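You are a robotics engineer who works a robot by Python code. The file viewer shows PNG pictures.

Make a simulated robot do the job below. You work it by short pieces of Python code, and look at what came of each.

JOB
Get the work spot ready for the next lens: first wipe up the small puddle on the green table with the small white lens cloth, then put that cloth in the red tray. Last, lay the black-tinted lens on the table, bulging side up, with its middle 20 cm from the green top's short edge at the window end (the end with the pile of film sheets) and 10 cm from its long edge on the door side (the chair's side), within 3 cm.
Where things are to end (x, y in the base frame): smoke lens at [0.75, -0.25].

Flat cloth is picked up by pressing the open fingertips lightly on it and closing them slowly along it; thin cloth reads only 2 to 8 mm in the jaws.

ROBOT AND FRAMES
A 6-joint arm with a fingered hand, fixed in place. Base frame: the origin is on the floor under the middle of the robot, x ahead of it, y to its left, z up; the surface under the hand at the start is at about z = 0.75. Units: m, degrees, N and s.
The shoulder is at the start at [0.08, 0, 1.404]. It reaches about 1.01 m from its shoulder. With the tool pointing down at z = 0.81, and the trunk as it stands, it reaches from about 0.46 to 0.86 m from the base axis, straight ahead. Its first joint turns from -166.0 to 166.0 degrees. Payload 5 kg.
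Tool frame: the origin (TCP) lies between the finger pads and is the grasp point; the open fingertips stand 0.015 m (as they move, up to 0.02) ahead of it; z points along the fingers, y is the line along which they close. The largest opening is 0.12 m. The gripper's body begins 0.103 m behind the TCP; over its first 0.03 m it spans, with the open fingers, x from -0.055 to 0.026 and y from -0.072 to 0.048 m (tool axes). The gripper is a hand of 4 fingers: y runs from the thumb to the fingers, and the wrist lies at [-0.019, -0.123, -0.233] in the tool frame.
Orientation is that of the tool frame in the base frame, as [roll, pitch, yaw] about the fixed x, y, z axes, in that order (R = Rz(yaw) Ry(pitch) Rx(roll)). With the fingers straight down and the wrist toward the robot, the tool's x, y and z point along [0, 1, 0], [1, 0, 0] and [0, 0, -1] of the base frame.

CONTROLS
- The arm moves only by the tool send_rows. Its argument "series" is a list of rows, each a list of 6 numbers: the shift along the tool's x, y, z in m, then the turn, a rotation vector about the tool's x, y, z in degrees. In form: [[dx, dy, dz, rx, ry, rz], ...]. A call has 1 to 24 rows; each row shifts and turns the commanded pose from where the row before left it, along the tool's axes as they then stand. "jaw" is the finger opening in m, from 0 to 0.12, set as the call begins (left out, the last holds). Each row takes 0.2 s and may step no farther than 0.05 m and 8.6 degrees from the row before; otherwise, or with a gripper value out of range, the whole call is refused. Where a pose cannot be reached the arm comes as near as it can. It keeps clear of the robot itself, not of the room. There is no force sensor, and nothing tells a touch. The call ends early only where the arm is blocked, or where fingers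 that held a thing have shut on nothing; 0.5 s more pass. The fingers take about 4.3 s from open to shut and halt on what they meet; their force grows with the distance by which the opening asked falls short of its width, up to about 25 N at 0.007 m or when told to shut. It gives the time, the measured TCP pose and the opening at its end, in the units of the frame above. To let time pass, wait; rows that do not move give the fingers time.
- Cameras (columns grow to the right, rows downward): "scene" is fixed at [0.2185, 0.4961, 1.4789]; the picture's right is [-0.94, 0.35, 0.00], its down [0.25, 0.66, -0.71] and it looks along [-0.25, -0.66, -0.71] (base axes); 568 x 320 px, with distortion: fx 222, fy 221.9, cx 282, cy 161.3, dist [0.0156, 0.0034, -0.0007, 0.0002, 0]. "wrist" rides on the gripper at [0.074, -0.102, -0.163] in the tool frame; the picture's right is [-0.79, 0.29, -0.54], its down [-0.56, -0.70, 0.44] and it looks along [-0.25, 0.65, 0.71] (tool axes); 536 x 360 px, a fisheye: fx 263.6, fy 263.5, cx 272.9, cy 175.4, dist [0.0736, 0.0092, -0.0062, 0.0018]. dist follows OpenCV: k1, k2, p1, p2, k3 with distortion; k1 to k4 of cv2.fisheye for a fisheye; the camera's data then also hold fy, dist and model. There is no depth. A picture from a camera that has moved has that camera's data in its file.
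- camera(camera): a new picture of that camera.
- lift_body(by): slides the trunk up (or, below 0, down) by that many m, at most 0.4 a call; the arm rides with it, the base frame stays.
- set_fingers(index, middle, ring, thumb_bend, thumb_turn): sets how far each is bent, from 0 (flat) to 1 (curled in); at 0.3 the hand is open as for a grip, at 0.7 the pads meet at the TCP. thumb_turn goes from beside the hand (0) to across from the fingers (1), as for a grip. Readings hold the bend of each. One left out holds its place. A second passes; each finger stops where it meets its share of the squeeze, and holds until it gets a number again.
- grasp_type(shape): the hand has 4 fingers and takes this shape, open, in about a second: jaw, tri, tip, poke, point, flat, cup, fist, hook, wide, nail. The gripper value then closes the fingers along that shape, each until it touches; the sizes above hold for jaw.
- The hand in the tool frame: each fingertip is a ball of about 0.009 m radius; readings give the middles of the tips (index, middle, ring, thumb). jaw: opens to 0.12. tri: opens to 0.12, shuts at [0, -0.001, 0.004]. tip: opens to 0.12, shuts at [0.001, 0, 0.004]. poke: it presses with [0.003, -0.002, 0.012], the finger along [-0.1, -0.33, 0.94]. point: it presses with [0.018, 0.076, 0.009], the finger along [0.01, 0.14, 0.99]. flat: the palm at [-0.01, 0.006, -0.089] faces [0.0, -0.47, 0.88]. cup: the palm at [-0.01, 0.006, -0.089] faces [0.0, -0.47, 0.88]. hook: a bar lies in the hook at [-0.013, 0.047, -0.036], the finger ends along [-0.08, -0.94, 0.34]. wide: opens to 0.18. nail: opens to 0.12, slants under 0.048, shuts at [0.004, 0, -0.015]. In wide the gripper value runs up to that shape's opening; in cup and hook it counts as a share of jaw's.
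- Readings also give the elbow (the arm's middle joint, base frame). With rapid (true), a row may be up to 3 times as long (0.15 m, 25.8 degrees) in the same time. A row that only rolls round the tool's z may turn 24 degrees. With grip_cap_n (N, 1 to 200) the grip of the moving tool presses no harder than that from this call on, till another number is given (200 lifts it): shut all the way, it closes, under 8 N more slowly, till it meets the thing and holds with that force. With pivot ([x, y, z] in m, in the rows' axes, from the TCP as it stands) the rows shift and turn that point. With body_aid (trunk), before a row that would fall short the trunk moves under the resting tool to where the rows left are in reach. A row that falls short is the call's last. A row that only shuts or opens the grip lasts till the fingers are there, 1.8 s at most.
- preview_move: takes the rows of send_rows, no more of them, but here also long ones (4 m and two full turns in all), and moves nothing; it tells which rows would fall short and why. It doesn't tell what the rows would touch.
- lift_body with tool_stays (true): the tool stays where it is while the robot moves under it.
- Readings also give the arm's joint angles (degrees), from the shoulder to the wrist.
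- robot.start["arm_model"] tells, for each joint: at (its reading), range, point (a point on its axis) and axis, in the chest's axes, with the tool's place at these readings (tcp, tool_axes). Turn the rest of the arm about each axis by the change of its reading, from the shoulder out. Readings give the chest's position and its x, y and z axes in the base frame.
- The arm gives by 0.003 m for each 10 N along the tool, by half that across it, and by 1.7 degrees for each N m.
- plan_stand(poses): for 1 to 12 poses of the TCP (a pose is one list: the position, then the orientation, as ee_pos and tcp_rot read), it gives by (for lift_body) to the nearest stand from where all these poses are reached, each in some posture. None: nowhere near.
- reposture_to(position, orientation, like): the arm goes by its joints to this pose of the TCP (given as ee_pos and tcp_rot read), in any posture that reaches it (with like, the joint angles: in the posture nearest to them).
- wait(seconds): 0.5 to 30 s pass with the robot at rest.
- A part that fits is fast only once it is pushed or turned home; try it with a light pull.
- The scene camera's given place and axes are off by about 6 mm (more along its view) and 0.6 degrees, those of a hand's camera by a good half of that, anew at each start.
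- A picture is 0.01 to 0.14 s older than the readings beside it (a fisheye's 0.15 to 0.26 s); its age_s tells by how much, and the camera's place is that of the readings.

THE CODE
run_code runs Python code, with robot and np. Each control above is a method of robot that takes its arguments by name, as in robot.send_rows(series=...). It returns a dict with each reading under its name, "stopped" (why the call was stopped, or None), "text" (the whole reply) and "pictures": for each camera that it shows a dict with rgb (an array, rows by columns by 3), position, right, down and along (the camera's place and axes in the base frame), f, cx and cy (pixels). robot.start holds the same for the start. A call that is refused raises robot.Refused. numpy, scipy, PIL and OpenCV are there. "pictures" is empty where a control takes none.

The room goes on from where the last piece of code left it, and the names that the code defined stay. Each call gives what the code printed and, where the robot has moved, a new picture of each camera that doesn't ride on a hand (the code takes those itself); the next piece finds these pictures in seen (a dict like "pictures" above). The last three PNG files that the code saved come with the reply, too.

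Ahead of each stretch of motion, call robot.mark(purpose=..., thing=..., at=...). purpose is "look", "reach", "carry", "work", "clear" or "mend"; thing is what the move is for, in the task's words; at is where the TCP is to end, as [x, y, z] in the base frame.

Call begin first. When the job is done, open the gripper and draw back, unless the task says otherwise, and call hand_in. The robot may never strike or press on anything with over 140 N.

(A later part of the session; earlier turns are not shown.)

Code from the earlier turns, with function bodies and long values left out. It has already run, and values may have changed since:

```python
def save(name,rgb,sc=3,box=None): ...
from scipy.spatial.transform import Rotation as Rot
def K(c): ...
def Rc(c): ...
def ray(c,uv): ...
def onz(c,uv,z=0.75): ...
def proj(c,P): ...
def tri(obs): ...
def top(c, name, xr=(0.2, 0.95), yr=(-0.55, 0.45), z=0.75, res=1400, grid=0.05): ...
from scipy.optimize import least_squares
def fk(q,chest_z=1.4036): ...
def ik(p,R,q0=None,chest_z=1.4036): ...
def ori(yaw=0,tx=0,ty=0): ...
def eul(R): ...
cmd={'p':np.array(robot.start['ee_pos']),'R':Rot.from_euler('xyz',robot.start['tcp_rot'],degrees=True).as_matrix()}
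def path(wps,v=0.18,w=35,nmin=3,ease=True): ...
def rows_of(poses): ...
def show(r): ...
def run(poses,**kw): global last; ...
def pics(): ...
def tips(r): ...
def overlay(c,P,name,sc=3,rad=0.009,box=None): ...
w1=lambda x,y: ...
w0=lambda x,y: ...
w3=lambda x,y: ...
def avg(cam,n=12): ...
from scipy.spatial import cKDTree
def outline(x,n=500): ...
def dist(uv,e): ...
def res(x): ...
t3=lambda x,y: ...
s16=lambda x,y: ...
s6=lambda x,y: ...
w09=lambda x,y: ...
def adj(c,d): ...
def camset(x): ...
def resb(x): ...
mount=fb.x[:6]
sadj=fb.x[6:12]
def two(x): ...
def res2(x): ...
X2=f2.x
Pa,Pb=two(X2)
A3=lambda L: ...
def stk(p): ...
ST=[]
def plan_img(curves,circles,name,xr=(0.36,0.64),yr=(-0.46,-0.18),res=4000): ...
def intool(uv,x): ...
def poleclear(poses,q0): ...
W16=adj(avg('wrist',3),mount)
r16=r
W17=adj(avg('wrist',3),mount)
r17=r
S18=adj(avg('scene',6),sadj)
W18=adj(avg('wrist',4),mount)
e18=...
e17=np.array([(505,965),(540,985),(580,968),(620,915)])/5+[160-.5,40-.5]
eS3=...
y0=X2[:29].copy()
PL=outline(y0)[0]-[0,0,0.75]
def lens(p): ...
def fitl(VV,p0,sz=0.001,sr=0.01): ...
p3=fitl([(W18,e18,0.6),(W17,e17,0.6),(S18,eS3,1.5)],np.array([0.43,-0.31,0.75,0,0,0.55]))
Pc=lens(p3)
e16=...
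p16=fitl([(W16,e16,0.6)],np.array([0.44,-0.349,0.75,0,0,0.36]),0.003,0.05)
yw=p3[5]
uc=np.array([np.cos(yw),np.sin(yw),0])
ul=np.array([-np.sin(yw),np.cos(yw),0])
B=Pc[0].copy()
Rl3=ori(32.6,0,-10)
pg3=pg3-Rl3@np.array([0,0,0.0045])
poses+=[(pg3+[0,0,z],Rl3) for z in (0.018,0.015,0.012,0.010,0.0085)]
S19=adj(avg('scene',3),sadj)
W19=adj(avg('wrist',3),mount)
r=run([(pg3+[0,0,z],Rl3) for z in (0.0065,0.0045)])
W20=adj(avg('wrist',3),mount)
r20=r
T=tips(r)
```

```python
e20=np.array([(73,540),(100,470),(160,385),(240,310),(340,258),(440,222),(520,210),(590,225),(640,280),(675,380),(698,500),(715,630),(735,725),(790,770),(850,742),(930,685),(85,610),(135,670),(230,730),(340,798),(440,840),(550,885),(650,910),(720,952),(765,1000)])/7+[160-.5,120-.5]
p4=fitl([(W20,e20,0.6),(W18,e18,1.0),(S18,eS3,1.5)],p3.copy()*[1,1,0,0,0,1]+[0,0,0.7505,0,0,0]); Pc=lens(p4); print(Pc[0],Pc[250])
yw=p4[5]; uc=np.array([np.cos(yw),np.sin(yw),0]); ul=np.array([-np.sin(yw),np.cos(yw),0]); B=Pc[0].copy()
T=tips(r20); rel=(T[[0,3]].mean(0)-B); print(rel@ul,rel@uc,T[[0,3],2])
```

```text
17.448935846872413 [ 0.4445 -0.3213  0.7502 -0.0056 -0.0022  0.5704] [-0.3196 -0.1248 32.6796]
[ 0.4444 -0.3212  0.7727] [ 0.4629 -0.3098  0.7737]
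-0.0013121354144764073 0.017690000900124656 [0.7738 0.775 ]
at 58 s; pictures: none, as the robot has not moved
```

```python
p0=cmd['p'].copy()
fr=[0.4,0.8,1,1,1,1,1,1,1,1]
poses=[(p0+f*(0.001*ul-[0,0,0.003])-0.0055*uc*min(1,(i+1)/4),Rl3) for i,f in enumerate(fr)]
r=run(poses,jaw=0.0,grip_cap_n=5)
S21=adj(avg('scene',3),sadj); W21=adj(avg('wrist',3),mount); r21=r
T=tips(r); print(T,(T[[0,3]]-B)@np.c_[ul,uc])
print(robot.preview_move(series=[[0]*6])['text'])
overlay(S21,np.vstack([Pc[::5]]),'s.png',9,0.0003,(100,80,260,210)); overlay(W21,np.vstack([Pc[::4]]),'w.png',7,0.0003,(160,120,350,320))
```

```text
{'stopped': None, 'time_s': 60.7, 'ee_pos': [0.4551, -0.3132, 0.7779], 'tcp_rot': [180.0, 10.0, 122.5], 'gripper_width': 0.0189, 'bend': [0.61, 0.97, 0.99, 0.61, 1.0], 'fingertips': [[0.0011, 0.0191, 0.0059], [-0.011, -0.0038, -0.0634], [-0.033, -0.0063, -0.0718], [0.0001, -0.0244, 0.0039]], 'joint angles': [54.2, 10.3, 0.0, 99.5, 36.5, -95.9, -81.5], 'chest position': [0.0004, 0.0001, 1.3244]}
cmd [ 0.4542 -0.312   0.7779] [180.   10.  122.6] err [ 0.0009 -0.0012 -0.    ]
[[ 0.4712 -0.3029  0.7719]
 [ 0.4518 -0.3151  0.8422]
 [ 0.4605 -0.3335  0.8543]
 [ 0.4348 -0.3268  0.774 ]] [[ 0.001   0.0325]
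 [ 0.0005 -0.011 ]]
every row is in reach
fingertips at the last pose, as now bent (base frame): [[0.471, -0.302, 0.771], [0.451, -0.314, 0.841], [0.46, -0.333, 0.854], [0.434, -0.326, 0.773]]
at 61 s; pictures: scene, s.png, w.png
```

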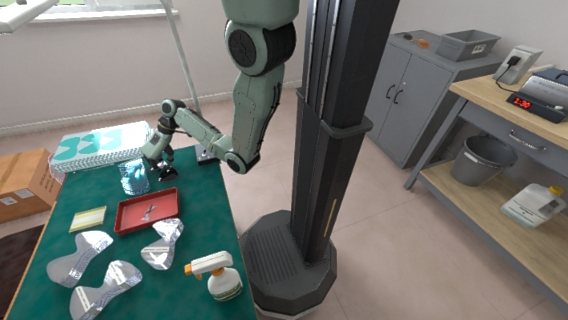

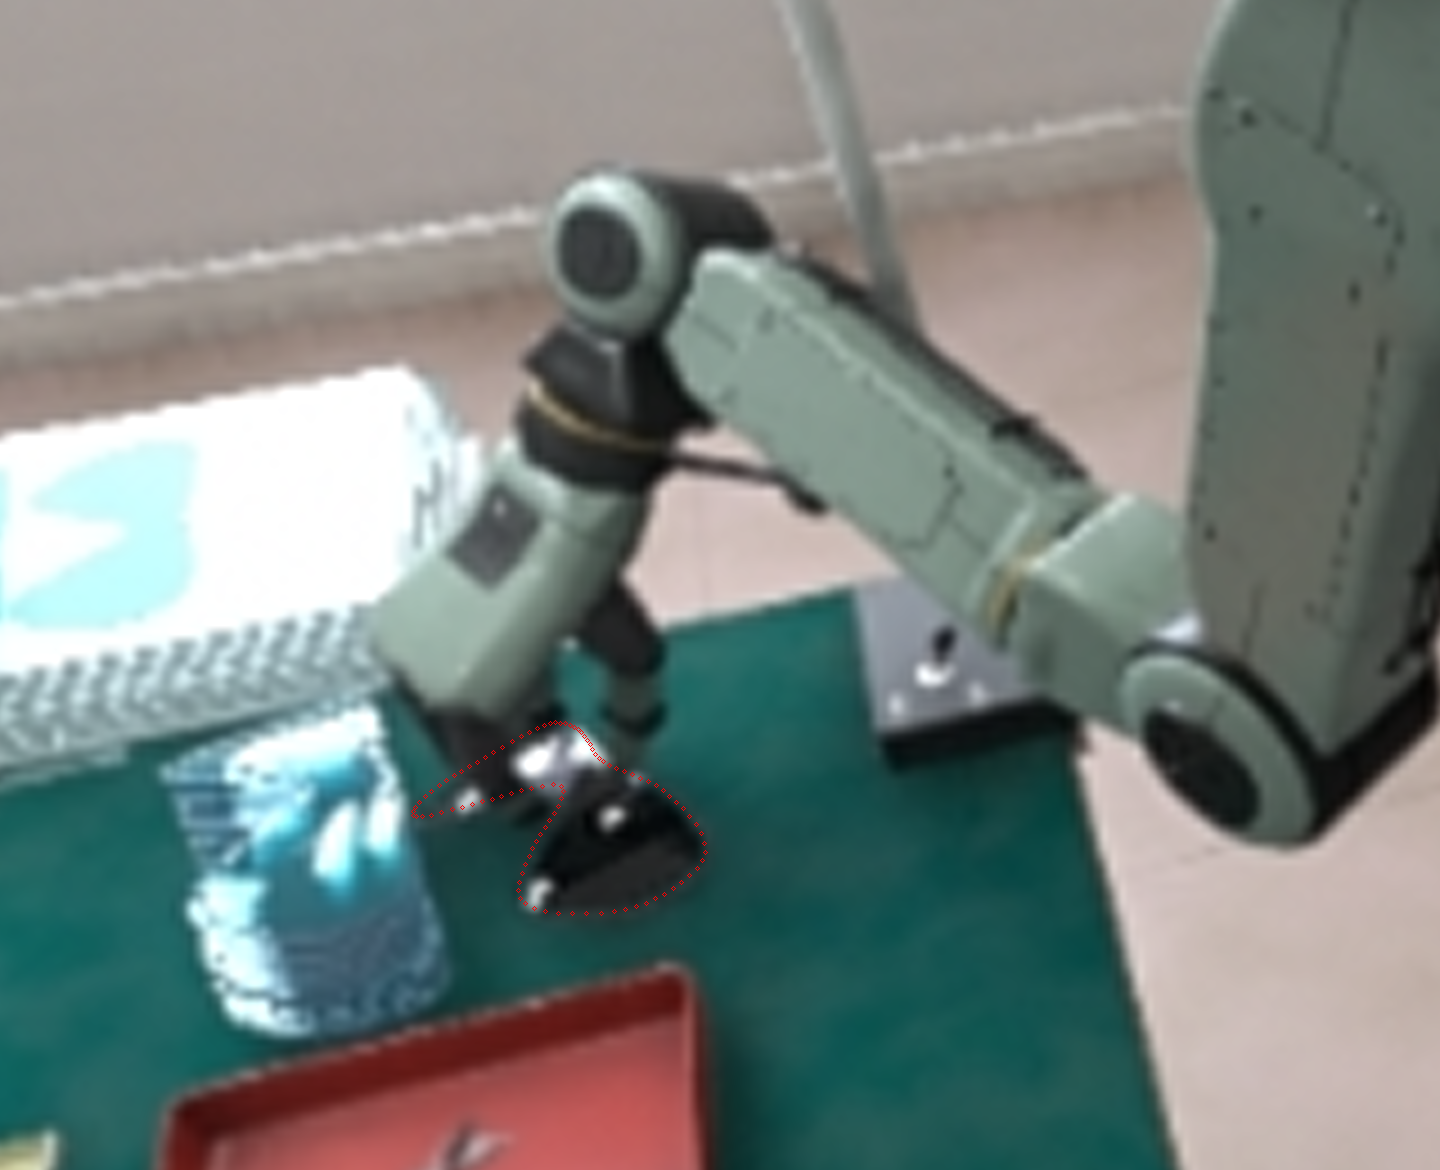

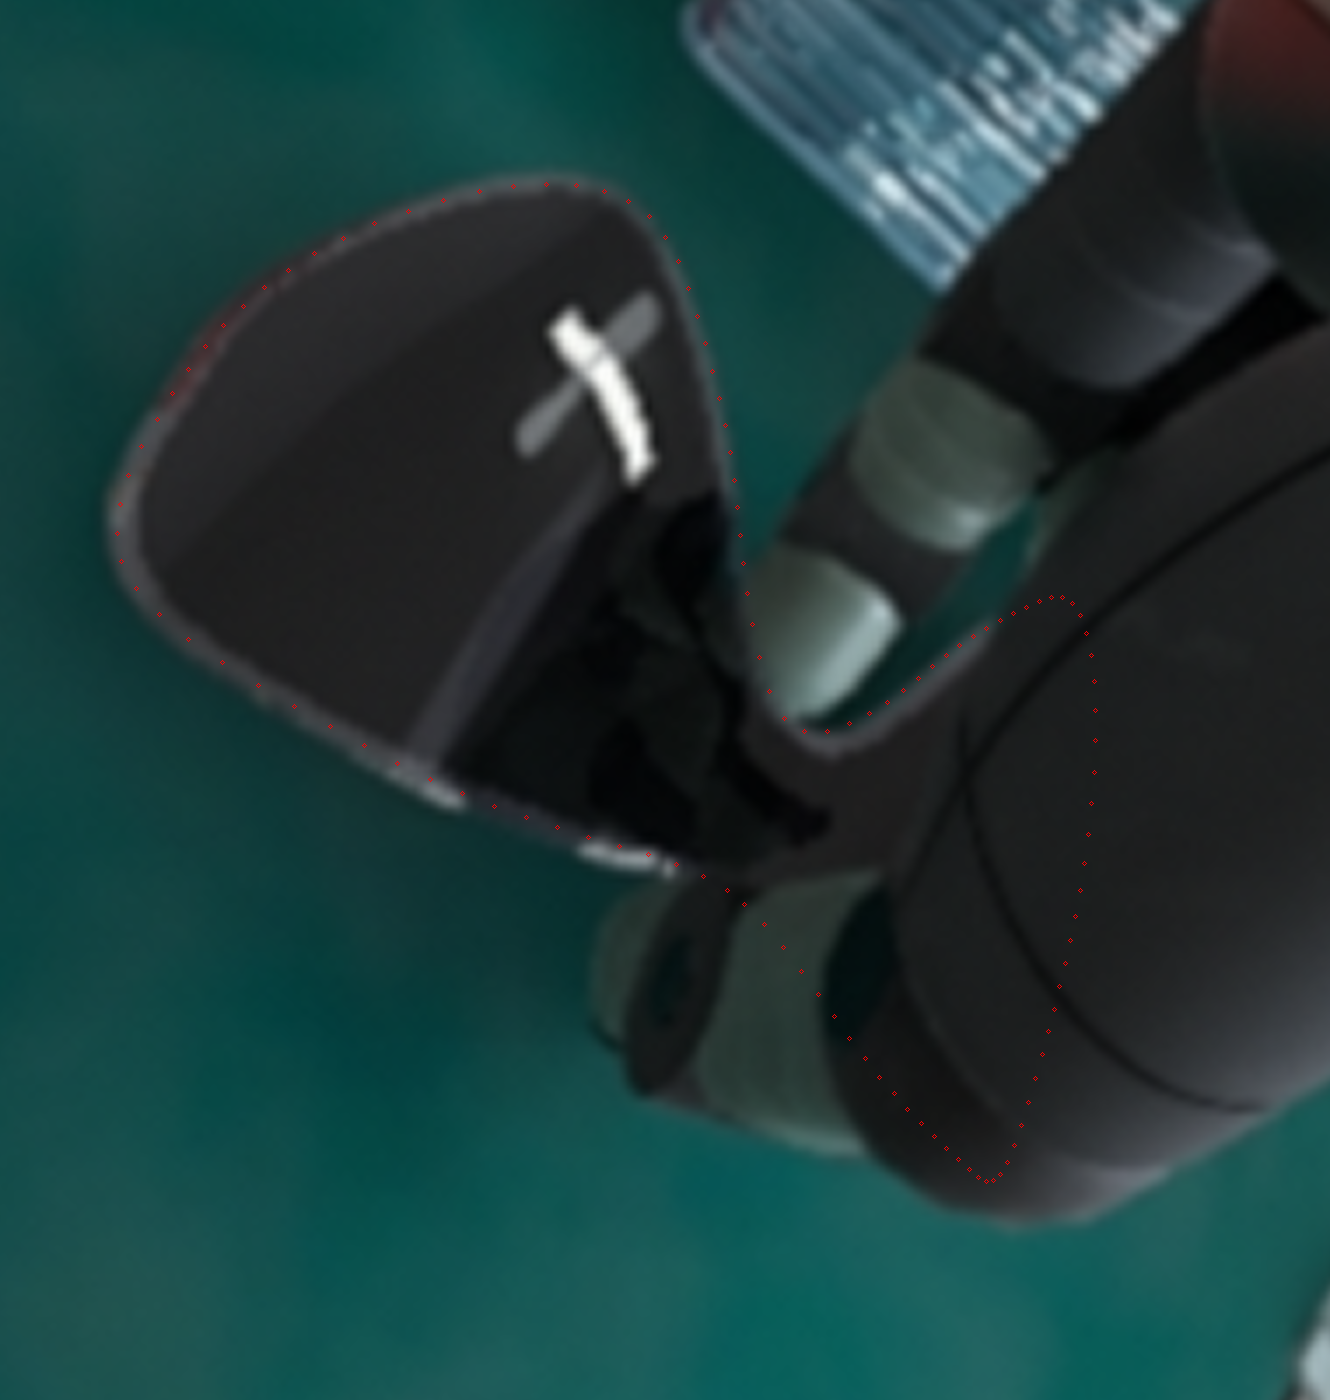

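```python
robot.mark(purpose='carry',thing='black-tinted lens',at=[0.745,-0.272,0.778])
p0=cmd['p'].copy(); pgrip=p0.copy()
poses=[(p0+d,Rl3) for d in np.array([(-0.002,0.002,0.001),(-0.006,0.006,0.003),(-0.010,0.010,0.007),(-0.013,0.014,0.013),(-0.014,0.016,0.019),(-0.014,0.017,0.023)])]
print(poleclear(poses,r21['joint angles']))
r=run(poses)
S22=adj(avg('scene',3),sadj); W22=adj(avg('wrist',3),mount); r22=r
dP=np.array(r22['ee_pos'])-r21['ee_pos']
overlay(S22,np.vstack([Pc[::5]+dP]),'s.png',9,0.0003,(100,80,260,210)); overlay(W22,np.vstack([Pc[::4]+dP]),'w.png',7,0.0003,(160,120,350,320))
```

```text
([0.078, 0.077, 0.077, 0.076, 0.077, 0.077], array([  54.,    8.,    0.,  106.,   37., -100.,  -79.]))
{'stopped': None, 'time_s': 62.3, 'ee_pos': [0.4424, -0.295, 0.8017], 'tcp_rot': [180.0, 10.1, 122.5], 'gripper_width': 0.0211, 'bend': [0.62, 0.97, 0.99, 0.61, 1.0], 'fingertips': [[0.0006, 0.0194, 0.0045], [-0.011, -0.0038, -0.0634], [-0.033, -0.0063, -0.0718], [0.0001, -0.0244, 0.0039]], 'joint angles': [54.3, 8.2, 0.0, 106.4, 36.9, -99.7, -78.7], 'chest position': [0.0005, 0.0001, 1.3243]}
cmd [ 0.4402 -0.295   0.8009] [180.   10.  122.6] err [0.0022 0.     0.0008]
at 62 s; pictures: scene, s.png, w.png
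```

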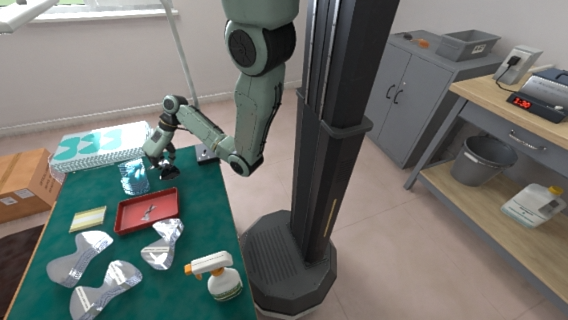

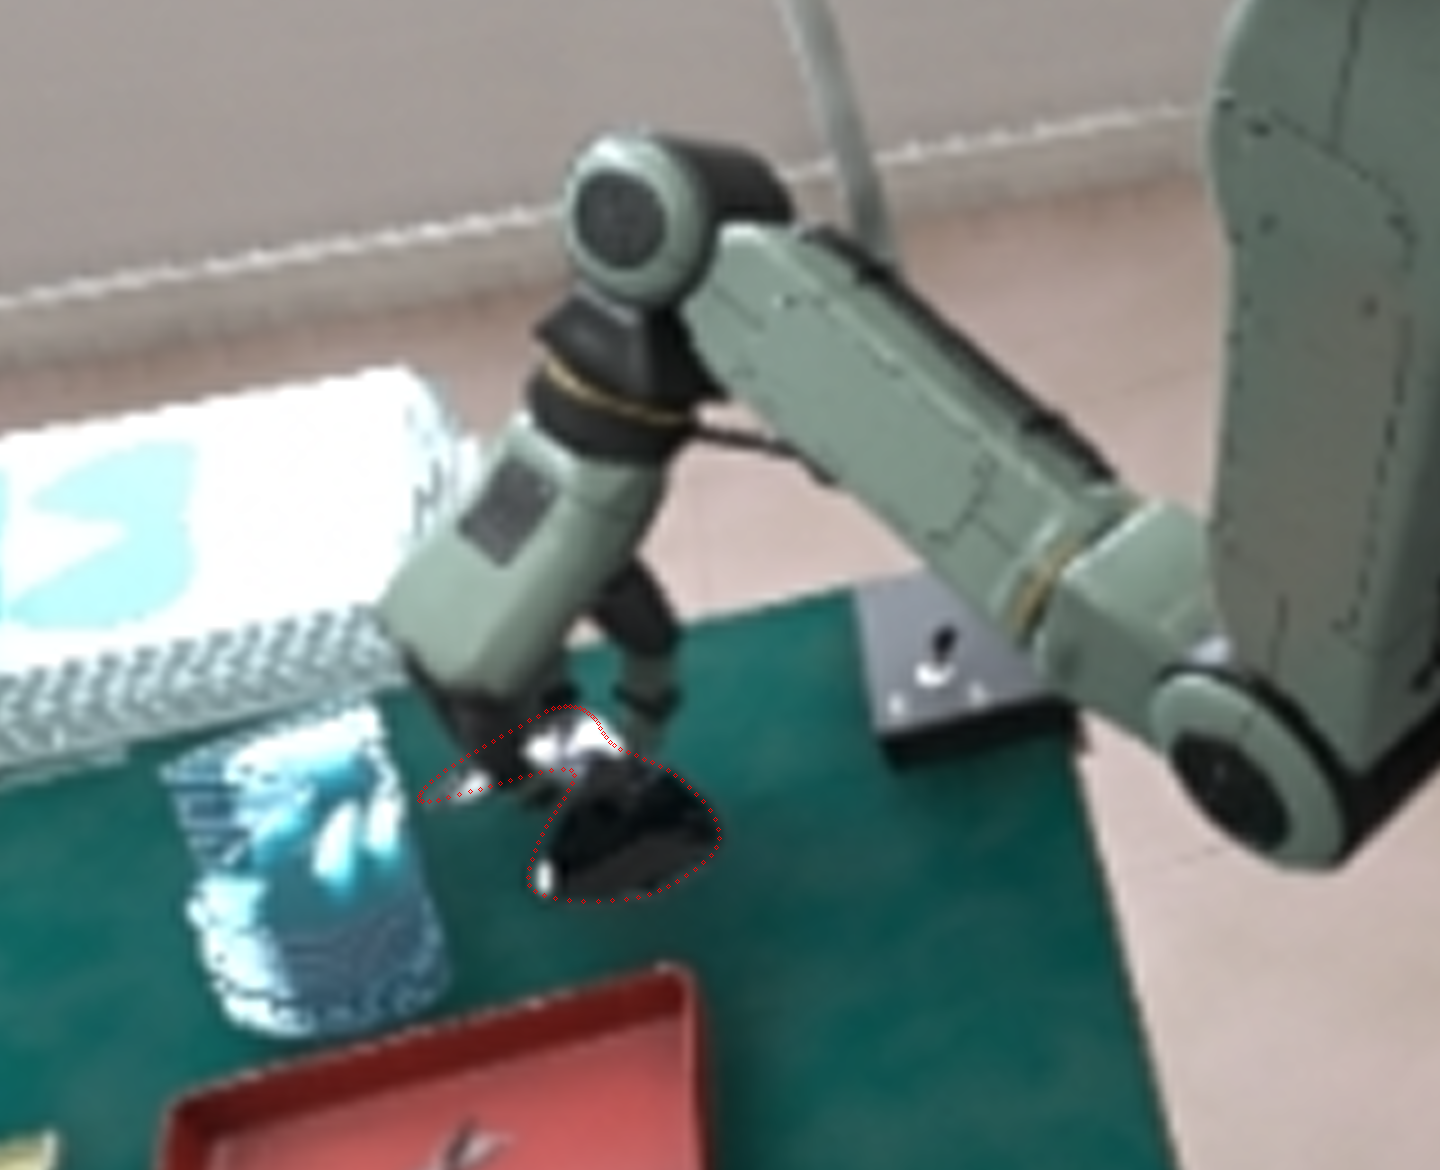

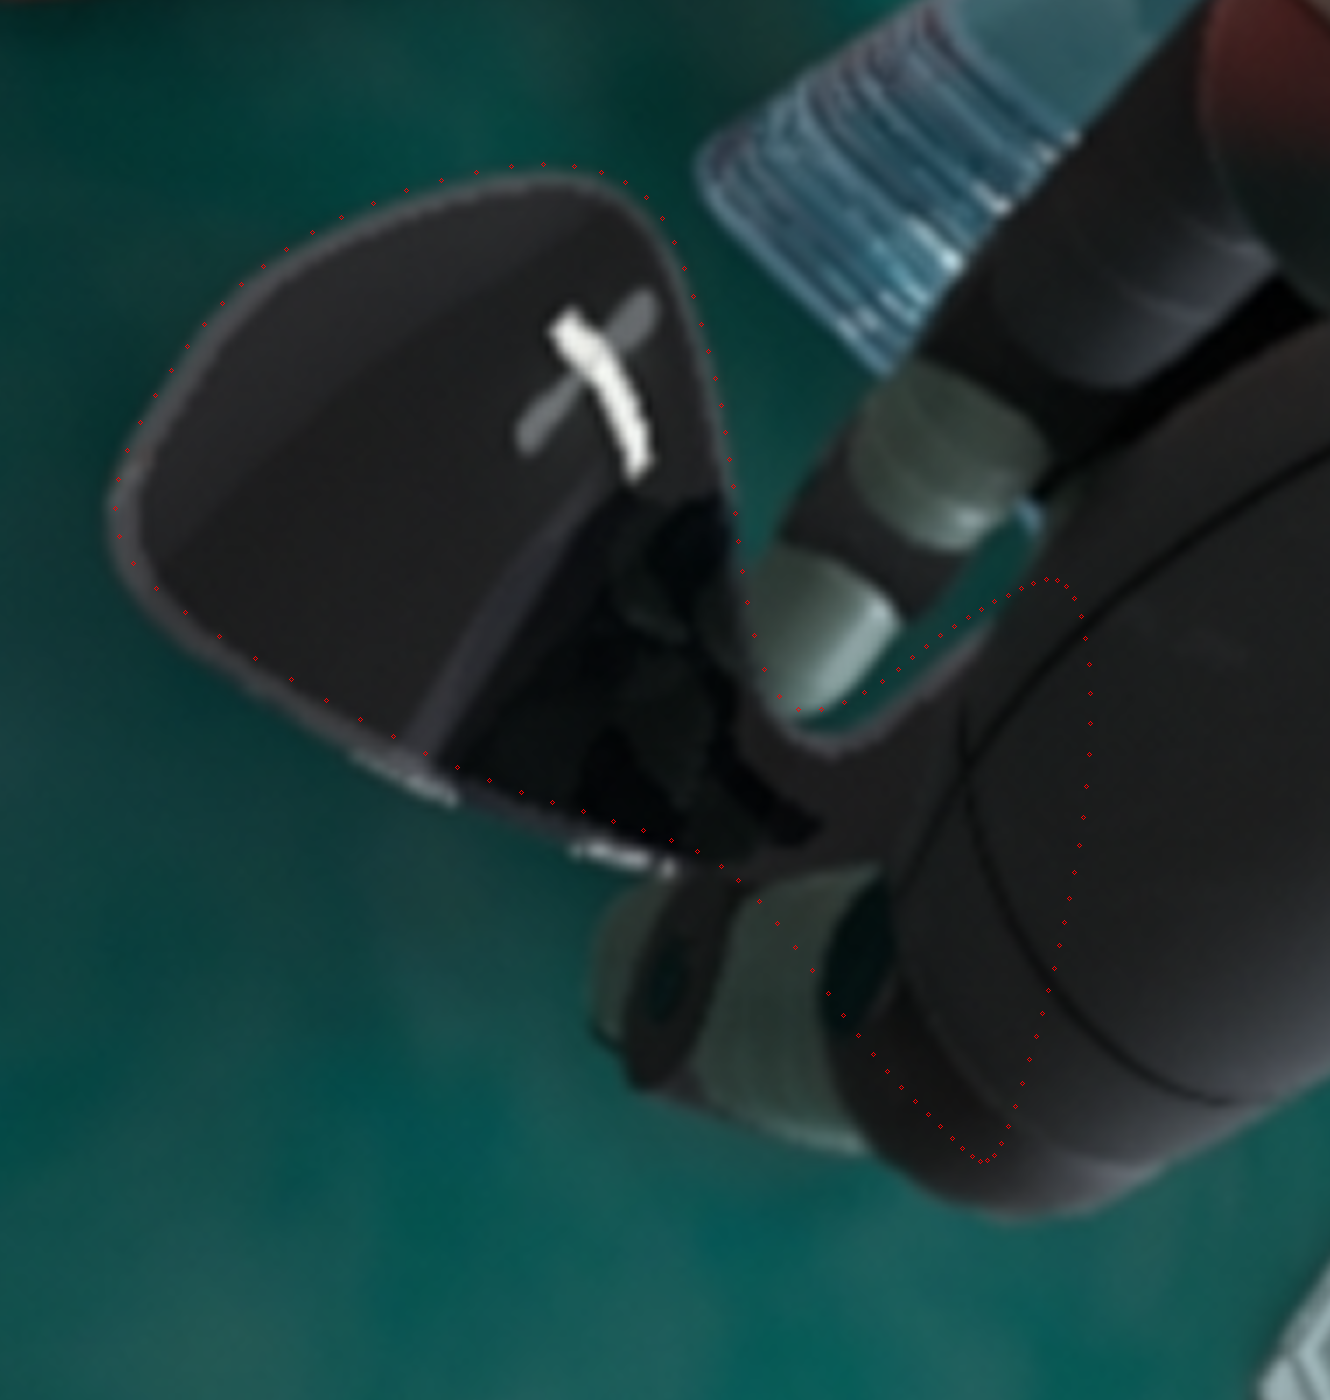

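```python
Lt=(Pc-np.array(r21['ee_pos']))@Rot.from_euler('xyz',r21['tcp_rot'],degrees=True).as_matrix()   # lens outline in the tool frame
def centroid(Q):
    x,y=Q[:,0],Q[:,1]; a=x[:-1]*y[1:]-x[1:]*y[:-1]; return np.array([((x[:-1]+x[1:])*a).sum(),((y[:-1]+y[1:])*a).sum()])/(3*a.sum())
print(centroid(PL),(PL[:,0].min()+PL[:,0].max())/2)
for th in (45,50,55,60,65):
    R=ori(th,0,-10); u=np.array([np.cos(np.radians(th)),np.sin(np.radians(th)),0])
    p=np.array([0.751,-0.2585,0.778])-0.019*u; Q=Lt@R.T+p
    q,e=ik(p,R,[33,46,0,39,41,-74,-110],1.3243)
    print(th,p,'ymax',Q[Q[:,1].argmax()],'low ymax',Q[Q[:,2]<0.758][:,1].max().round(4),'xmax',Q[:,0].max().round(3),centroid(Q),q.round(0),round(e,4))
Rp=ori(55,0,-10); pp_=np.array([0.751,-0.259,0.778])-0.019*np.array([np.cos(np.radians(55)),np.sin(np.radians(55)),0])
poses=path([((0.444,-0.288,0.86),Rl3),((0.48,-0.28,0.888),ori(35,0,-10)),((0.68,-0.275,0.888),ori(51,0,-10)),((0.735,-0.2745,0.855),Rp),(pp_+[0,0,0.025],Rp)],v=0.11)
print(len(poses),poleclear(poses,r22['joint angles']))
q=r22['joint angles']; STall=np.vstack([ST[0]*(1-t)+ST[1]*t for t in np.linspace(0,1,8)]+[stk([0.5285,-0.2913,0.2107,0.8324,0.014,0])*t+(1-t)*np.array([0.56,-0.285,0.833]) for t in (0.3,0.6,0.8)]); tr=cKDTree(STall)
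for p,R in poses:
    q,e=ik(p,R,q,1.3243); print(p,q.round(0),round(tr.query(Lt@R.T+p)[0].min(),3))
print(robot.preview_move(series=rows_of(poses))['text'])
```

```text
[ 0.0267 -0.    ] 0.03249359825019951
45 [ 0.7376 -0.2719  0.778 ] ymax [ 0.7342 -0.1952  0.7622] low ymax -0.1966 xmax 0.816 [ 0.7477 -0.2633] [ 32.  45.   0.  42.  36. -72. -87.] 0.0
50 [ 0.7388 -0.2731  0.778 ] ymax [ 0.7318 -0.1967  0.7633] low ymax -0.1993 xmax 0.817 [ 0.7481 -0.2636] [ 32.  49.   0.  35.  37. -72. -93.] 0.0
55 [ 0.7401 -0.2741  0.778 ] ymax [ 0.7294 -0.1985  0.7643] low ymax -0.2025 xmax 0.819 [ 0.7486 -0.2638] [  32.   54.    0.   24.   39.  -71. -101.] 0.0
60 [ 0.7415 -0.275   0.778 ] ymax [ 0.7261 -0.2005  0.765 ] low ymax -0.2061 xmax 0.82 [ 0.7491 -0.264 ] [  32.   60.    0.   12.   40.  -68. -110.] 0.0044
65 [ 0.743  -0.2757  0.778 ] ymax [ 0.7229 -0.2028  0.7656] low ymax -0.2101 xmax 0.822 [ 0.7495 -0.2641] [  32.   60.    0.   12.   40.  -70. -114.] 0.0116
22 ([0.078, 0.079, 0.082, 0.085, 0.098, 0.114, 0.126, 0.138, 0.15, 0.161, 0.171, 0.181, 0.19, 0.197, 0.204, 0.211, 0.218, 0.222, 0.224, 0.225, 0.225, 0.225], array([ 32.,  51.,   0.,  34.,  38., -77., -97.]))
[ 0.4403 -0.2944  0.8093] [  54.    9.    0.  107.   37. -101.  -78.] 0.013
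[ 0.4407 -0.2929  0.825 ] [  54.    9.    0.  109.   38. -103.  -76.] 0.013
[ 0.4422 -0.2904  0.8457] [  54.   10.    0.  112.   38. -106.  -74.] 0.01
[ 0.4448 -0.2874  0.8629] [  53.   11.    0.  114.   38. -108.  -72.] 0.017
[ 0.4594 -0.2831  0.8795] [  52.   14.    0.  114.   39. -109.  -70.] 0.026
[ 0.4797 -0.28    0.888 ] [  49.   16.    0.  112.   38. -109.  -69.] 0.034
[ 0.4985 -0.279   0.888 ] [  48.   18.    0.  109.   38. -108.  -69.] 0.037
[ 0.5187 -0.2782  0.888 ] [  46.   20.    0.  106.   38. -107.  -70.] 0.037
[ 0.5399 -0.2774  0.888 ] [  44.   22.    0.  103.   37. -106.  -71.] 0.037
[ 0.5618 -0.2769  0.888 ] [  42.   24.    0.   99.   37. -105.  -72.] 0.039
[ 0.5841 -0.2764  0.888 ] [  41.   27.    0.   94.   37. -104.  -73.] 0.041
[ 0.6064 -0.276   0.888 ] [  39.   29.    0.   90.   37. -102.  -74.] 0.043
[ 0.6285 -0.2756  0.888 ] [  38.   32.    0.   85.   37. -101.  -76.] 0.038
[ 0.6499 -0.2754  0.888 ] [ 37.  35.   0.  80.  37. -99. -77.] 0.036
[ 0.6704 -0.2751  0.888 ] [ 36.  38.   0.  74.  37. -98. -79.] 0.041
[ 0.6907 -0.2749  0.8865] [ 35.  41.   0.  68.  36. -95. -81.] 0.052
[ 0.7133 -0.2747  0.8771] [ 34.  44.   0.  60.  36. -92. -84.] 0.066
[ 0.7308 -0.2745  0.8628] [ 33.  48.   0.  52.  36. -88. -88.] 0.078
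[ 0.7366 -0.2745  0.8474] [ 33.  49.   0.  46.  37. -85. -91.] 0.083
[ 0.7391 -0.2745  0.8272] [ 32.  50.   0.  41.  37. -81. -93.] 0.085
[ 0.74   -0.2745  0.8114] [ 32.  51.   0.  37.  37. -79. -95.] 0.086
[ 0.7401 -0.2746  0.803 ] [ 32.  51.   0.  34.  38. -77. -97.] 0.086
every row is in reach
fingertips at the last pose, as now bent (base frame): [[0.751, -0.259, 0.796], [0.738, -0.278, 0.865], [0.753, -0.292, 0.878], [0.727, -0.296, 0.797]]
at 62 s; pictures: scene
```

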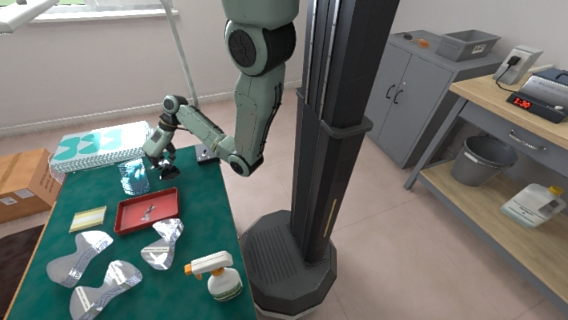

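```python
th=53; Rp=ori(th,0,-10); up=np.array([np.cos(np.radians(th)),np.sin(np.radians(th)),0]); pp_=np.array([0.751,-0.259,0.778])-0.019*up
robot.mark(purpose='carry',thing='black-tinted lens',at=[float(v) for v in pp_])
poses=path([((0.440,-0.288,0.86),Rl3),((0.475,-0.28,0.888),ori(34,0,-10)),((0.68,-0.275,0.888),ori(49,0,-10)),((0.734,-0.2745,0.855),Rp),(pp_+[0,0,0.022],Rp)],v=0.105)
print(len(poses),robot.preview_move(series=rows_of(poses))['text'])
r=run(poses)
S23=adj(avg('scene',3),sadj); W23=adj(avg('wrist',3),mount); r23=r
Q=Lt@Rot.from_euler('xyz',r['tcp_rot'],degrees=True).as_matrix().T+r['ee_pos']
overlay(S23,Q[::5],'s.png',9,0.0003,(20,110,180,240)); overlay(W23,Q[::4],'w.png',3,0.0003); top(W23,'t.png',(0.62,0.88),(-0.38,-0.08),z=0.756,res=4000,grid=0.02)
```

```text
23 every row is in reach
fingertips at the last pose, as now bent (base frame): [[0.751, -0.259, 0.793], [0.738, -0.278, 0.862], [0.752, -0.292, 0.875], [0.725, -0.295, 0.795]]
{'stopped': None, 'time_s': 67.4, 'ee_pos': [0.7398, -0.2729, 0.7974], 'tcp_rot': [179.9, 10.0, 143.0], 'gripper_width': 0.0215, 'bend': [0.62, 0.99, 1.0, 0.61, 1.0], 'fingertips': [[0.0006, 0.0194, 0.0045], [-0.0108, -0.0039, -0.0656], [-0.0329, -0.006, -0.0753], [0.0001, -0.0244, 0.0039]], 'joint angles': [32.3, 49.9, 0.0, 36.2, 37.4, -76.1, -94.6], 'chest position': [0.0005, 0.0001, 1.3244]}
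cmd [ 0.7396 -0.2742  0.8   ] [-180.   10.  143.] err [ 0.0002  0.0013 -0.0026]
at 67 s; pictures: scene, s.png, w.png, t.png
```

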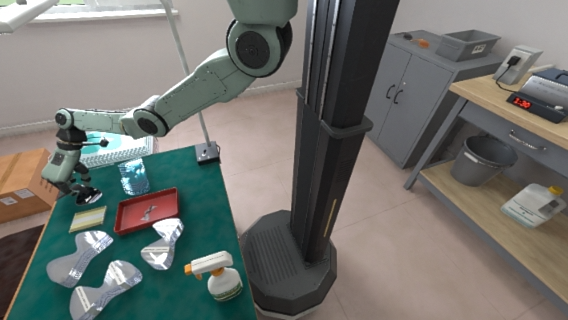

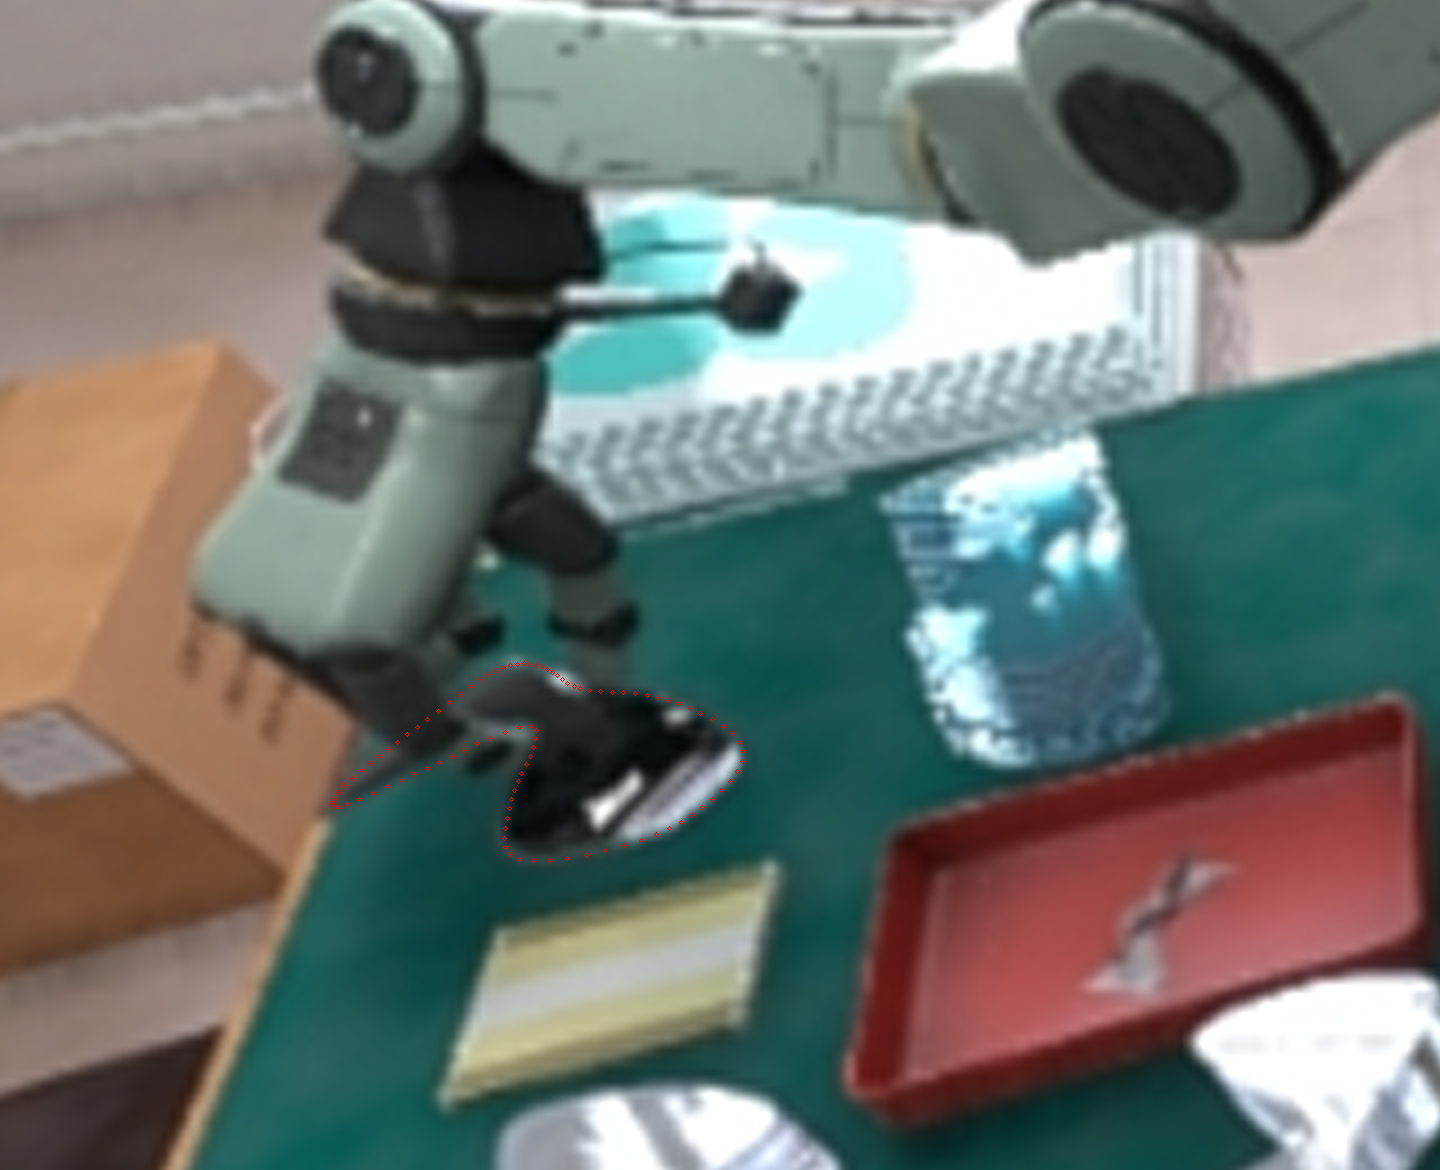

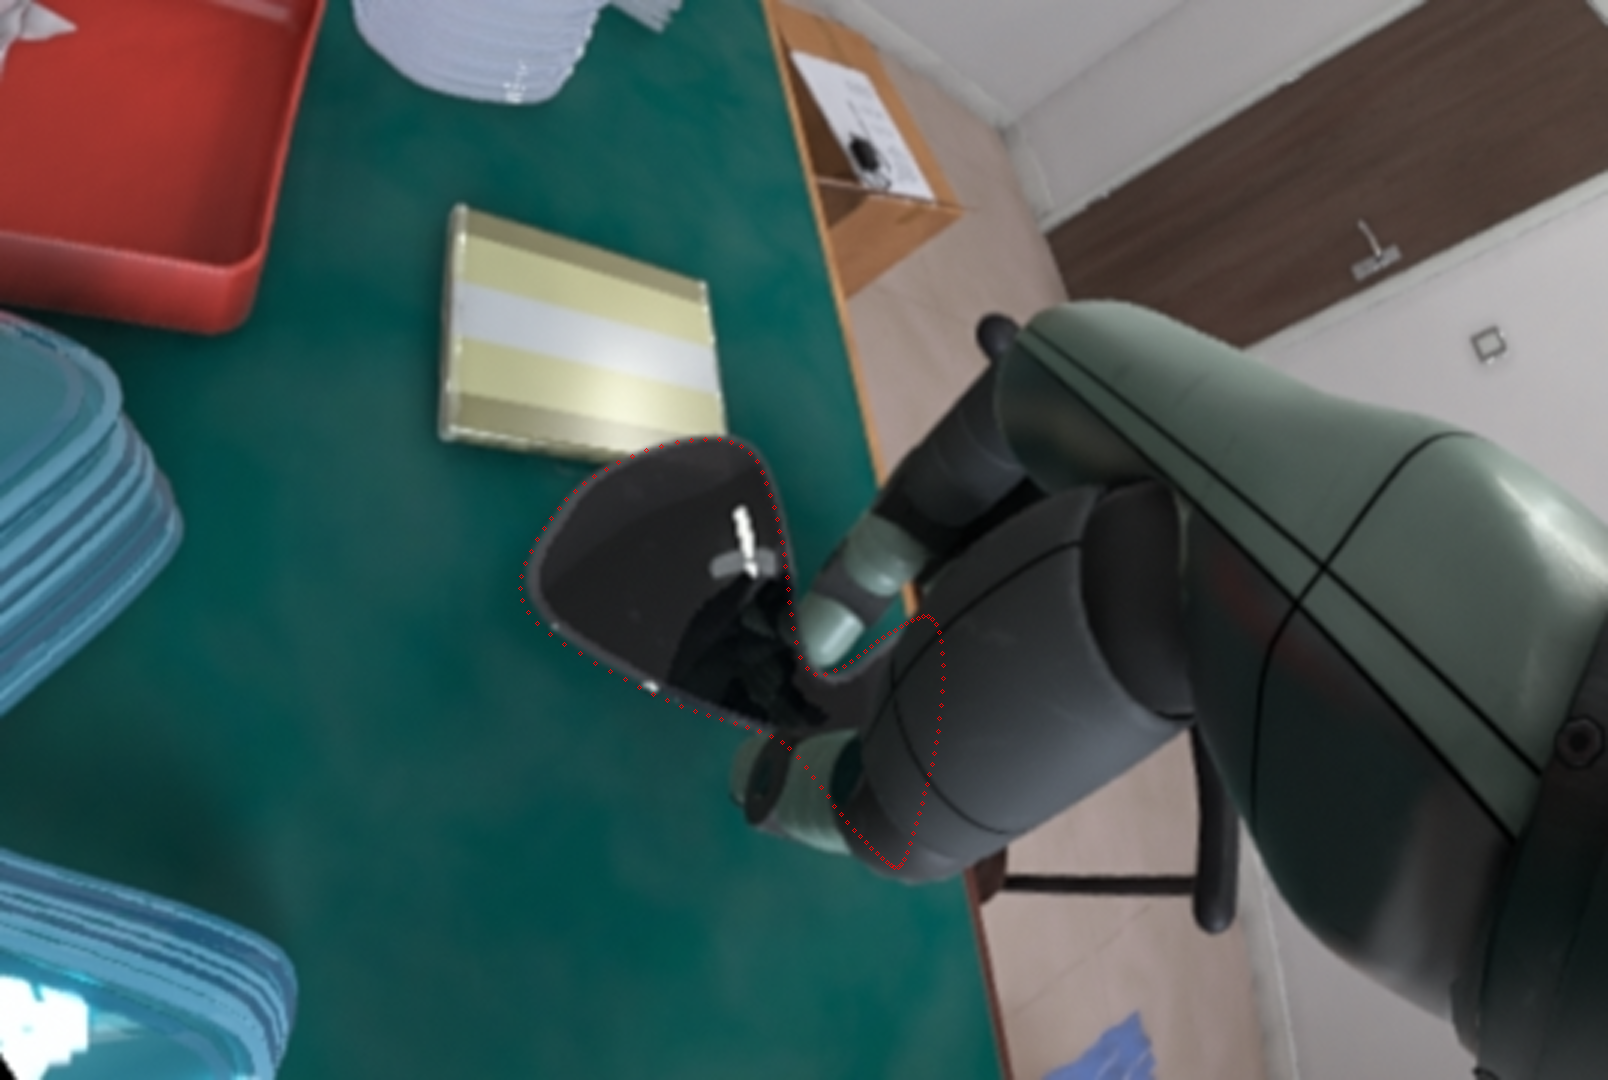

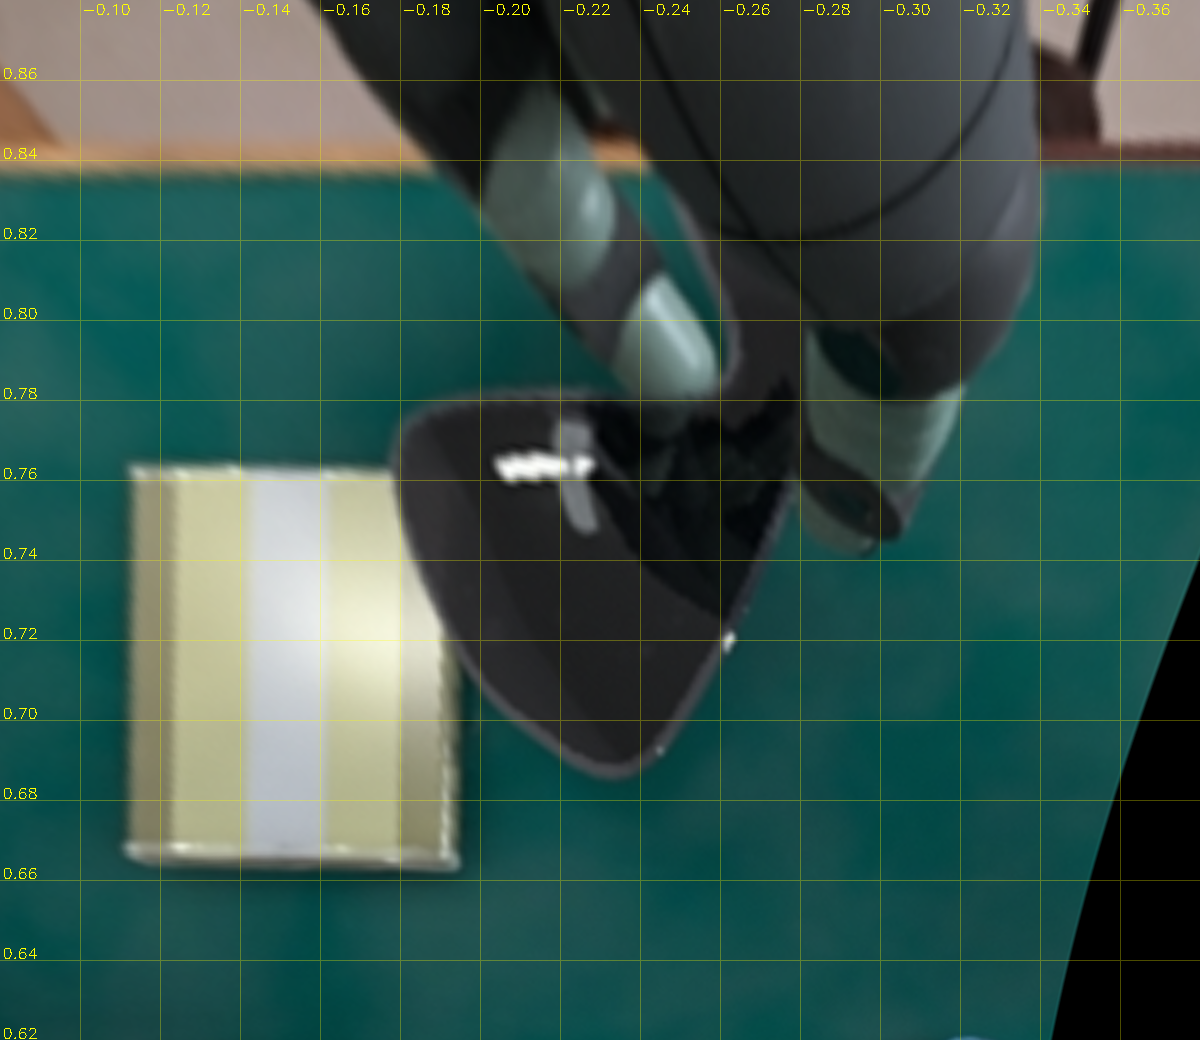

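```python
pd=pp_+[0,-0.0025,0.0015]
poses=[(pd+[0,y,z],Rp) for y,z in ((0.0015,0.017),(0.0005,0.012),(0,0.007),(0,0.0035),(0,0.001),(0,0))]
r=run(poses)
ok=r['stopped'] is None and r['gripper_width']>0.015
Qd=Lt@Rot.from_euler('xyz',r['tcp_rot'],degrees=True).as_matrix().T+r['ee_pos']; print(Qd.min(0),Qd.max(0))
if ok and Qd[:,2].min()<0.753:
    robot.mark(purpose='clear',thing='black-tinted lens',at=[0.66,-0.25,0.92])
    r=run([(pd+0.005*up*min(1,max(0,i-1)/5),Rp) for i in range(8)],jaw=0.069)
S24=adj(avg('scene',3),sadj); W24=adj(avg('wrist',3),mount); r24=r
overlay(S24,Qd[::5],'s.png',9,0.0003,(20,110,180,240)); overlay(W24,Qd[::4],'w.png',7,0.0003,(150,100,350,320))
```

```text
{'stopped': None, 'time_s': 68.9, 'ee_pos': [0.7394, -0.277, 0.7771], 'tcp_rot': [179.9, 9.8, 142.9], 'gripper_width': 0.0216, 'bend': [0.62, 0.98, 0.99, 0.61, 1.0], 'fingertips': [[0.0006, 0.0194, 0.0045], [-0.011, -0.0051, -0.0642], [-0.0326, -0.0078, -0.0732], [0.0015, -0.0243, 0.0039]], 'joint angles': [32.6, 52.5, 0.0, 27.4, 38.6, -71.4, -98.7], 'chest position': [0.0006, 0.0, 1.3243]}
cmd [ 0.7396 -0.2767  0.7795] [180.  10. 143.] err [-0.0002 -0.0003 -0.0024]
[ 0.6761 -0.3309  0.7495] [ 0.8179 -0.201   0.7729]
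{'stopped': None, 'time_s': 72.1, 'ee_pos': [0.7427, -0.2718, 0.7779], 'tcp_rot': [180.0, 9.9, 143.0], 'gripper_width': 0.0677, 'bend': [0.47, 0.93, 0.95, 0.48, 1.0], 'fingertips': [[0.0, 0.0434, 0.005], [-0.0106, -0.004, -0.0554], [-0.0333, -0.0074, -0.0653], [-0.0003, -0.0447, 0.0035]], 'joint angles': [32.1, 52.6, 0.0, 27.3, 38.5, -71.1, -98.4], 'chest position': [0.0005, 0.0, 1.3243]}
cmd [ 0.7426 -0.2727  0.7795] [180.  10. 143.] err [ 0.0001  0.0009 -0.0016]
at 72 s; pictures: scene, s.png, w.png
```

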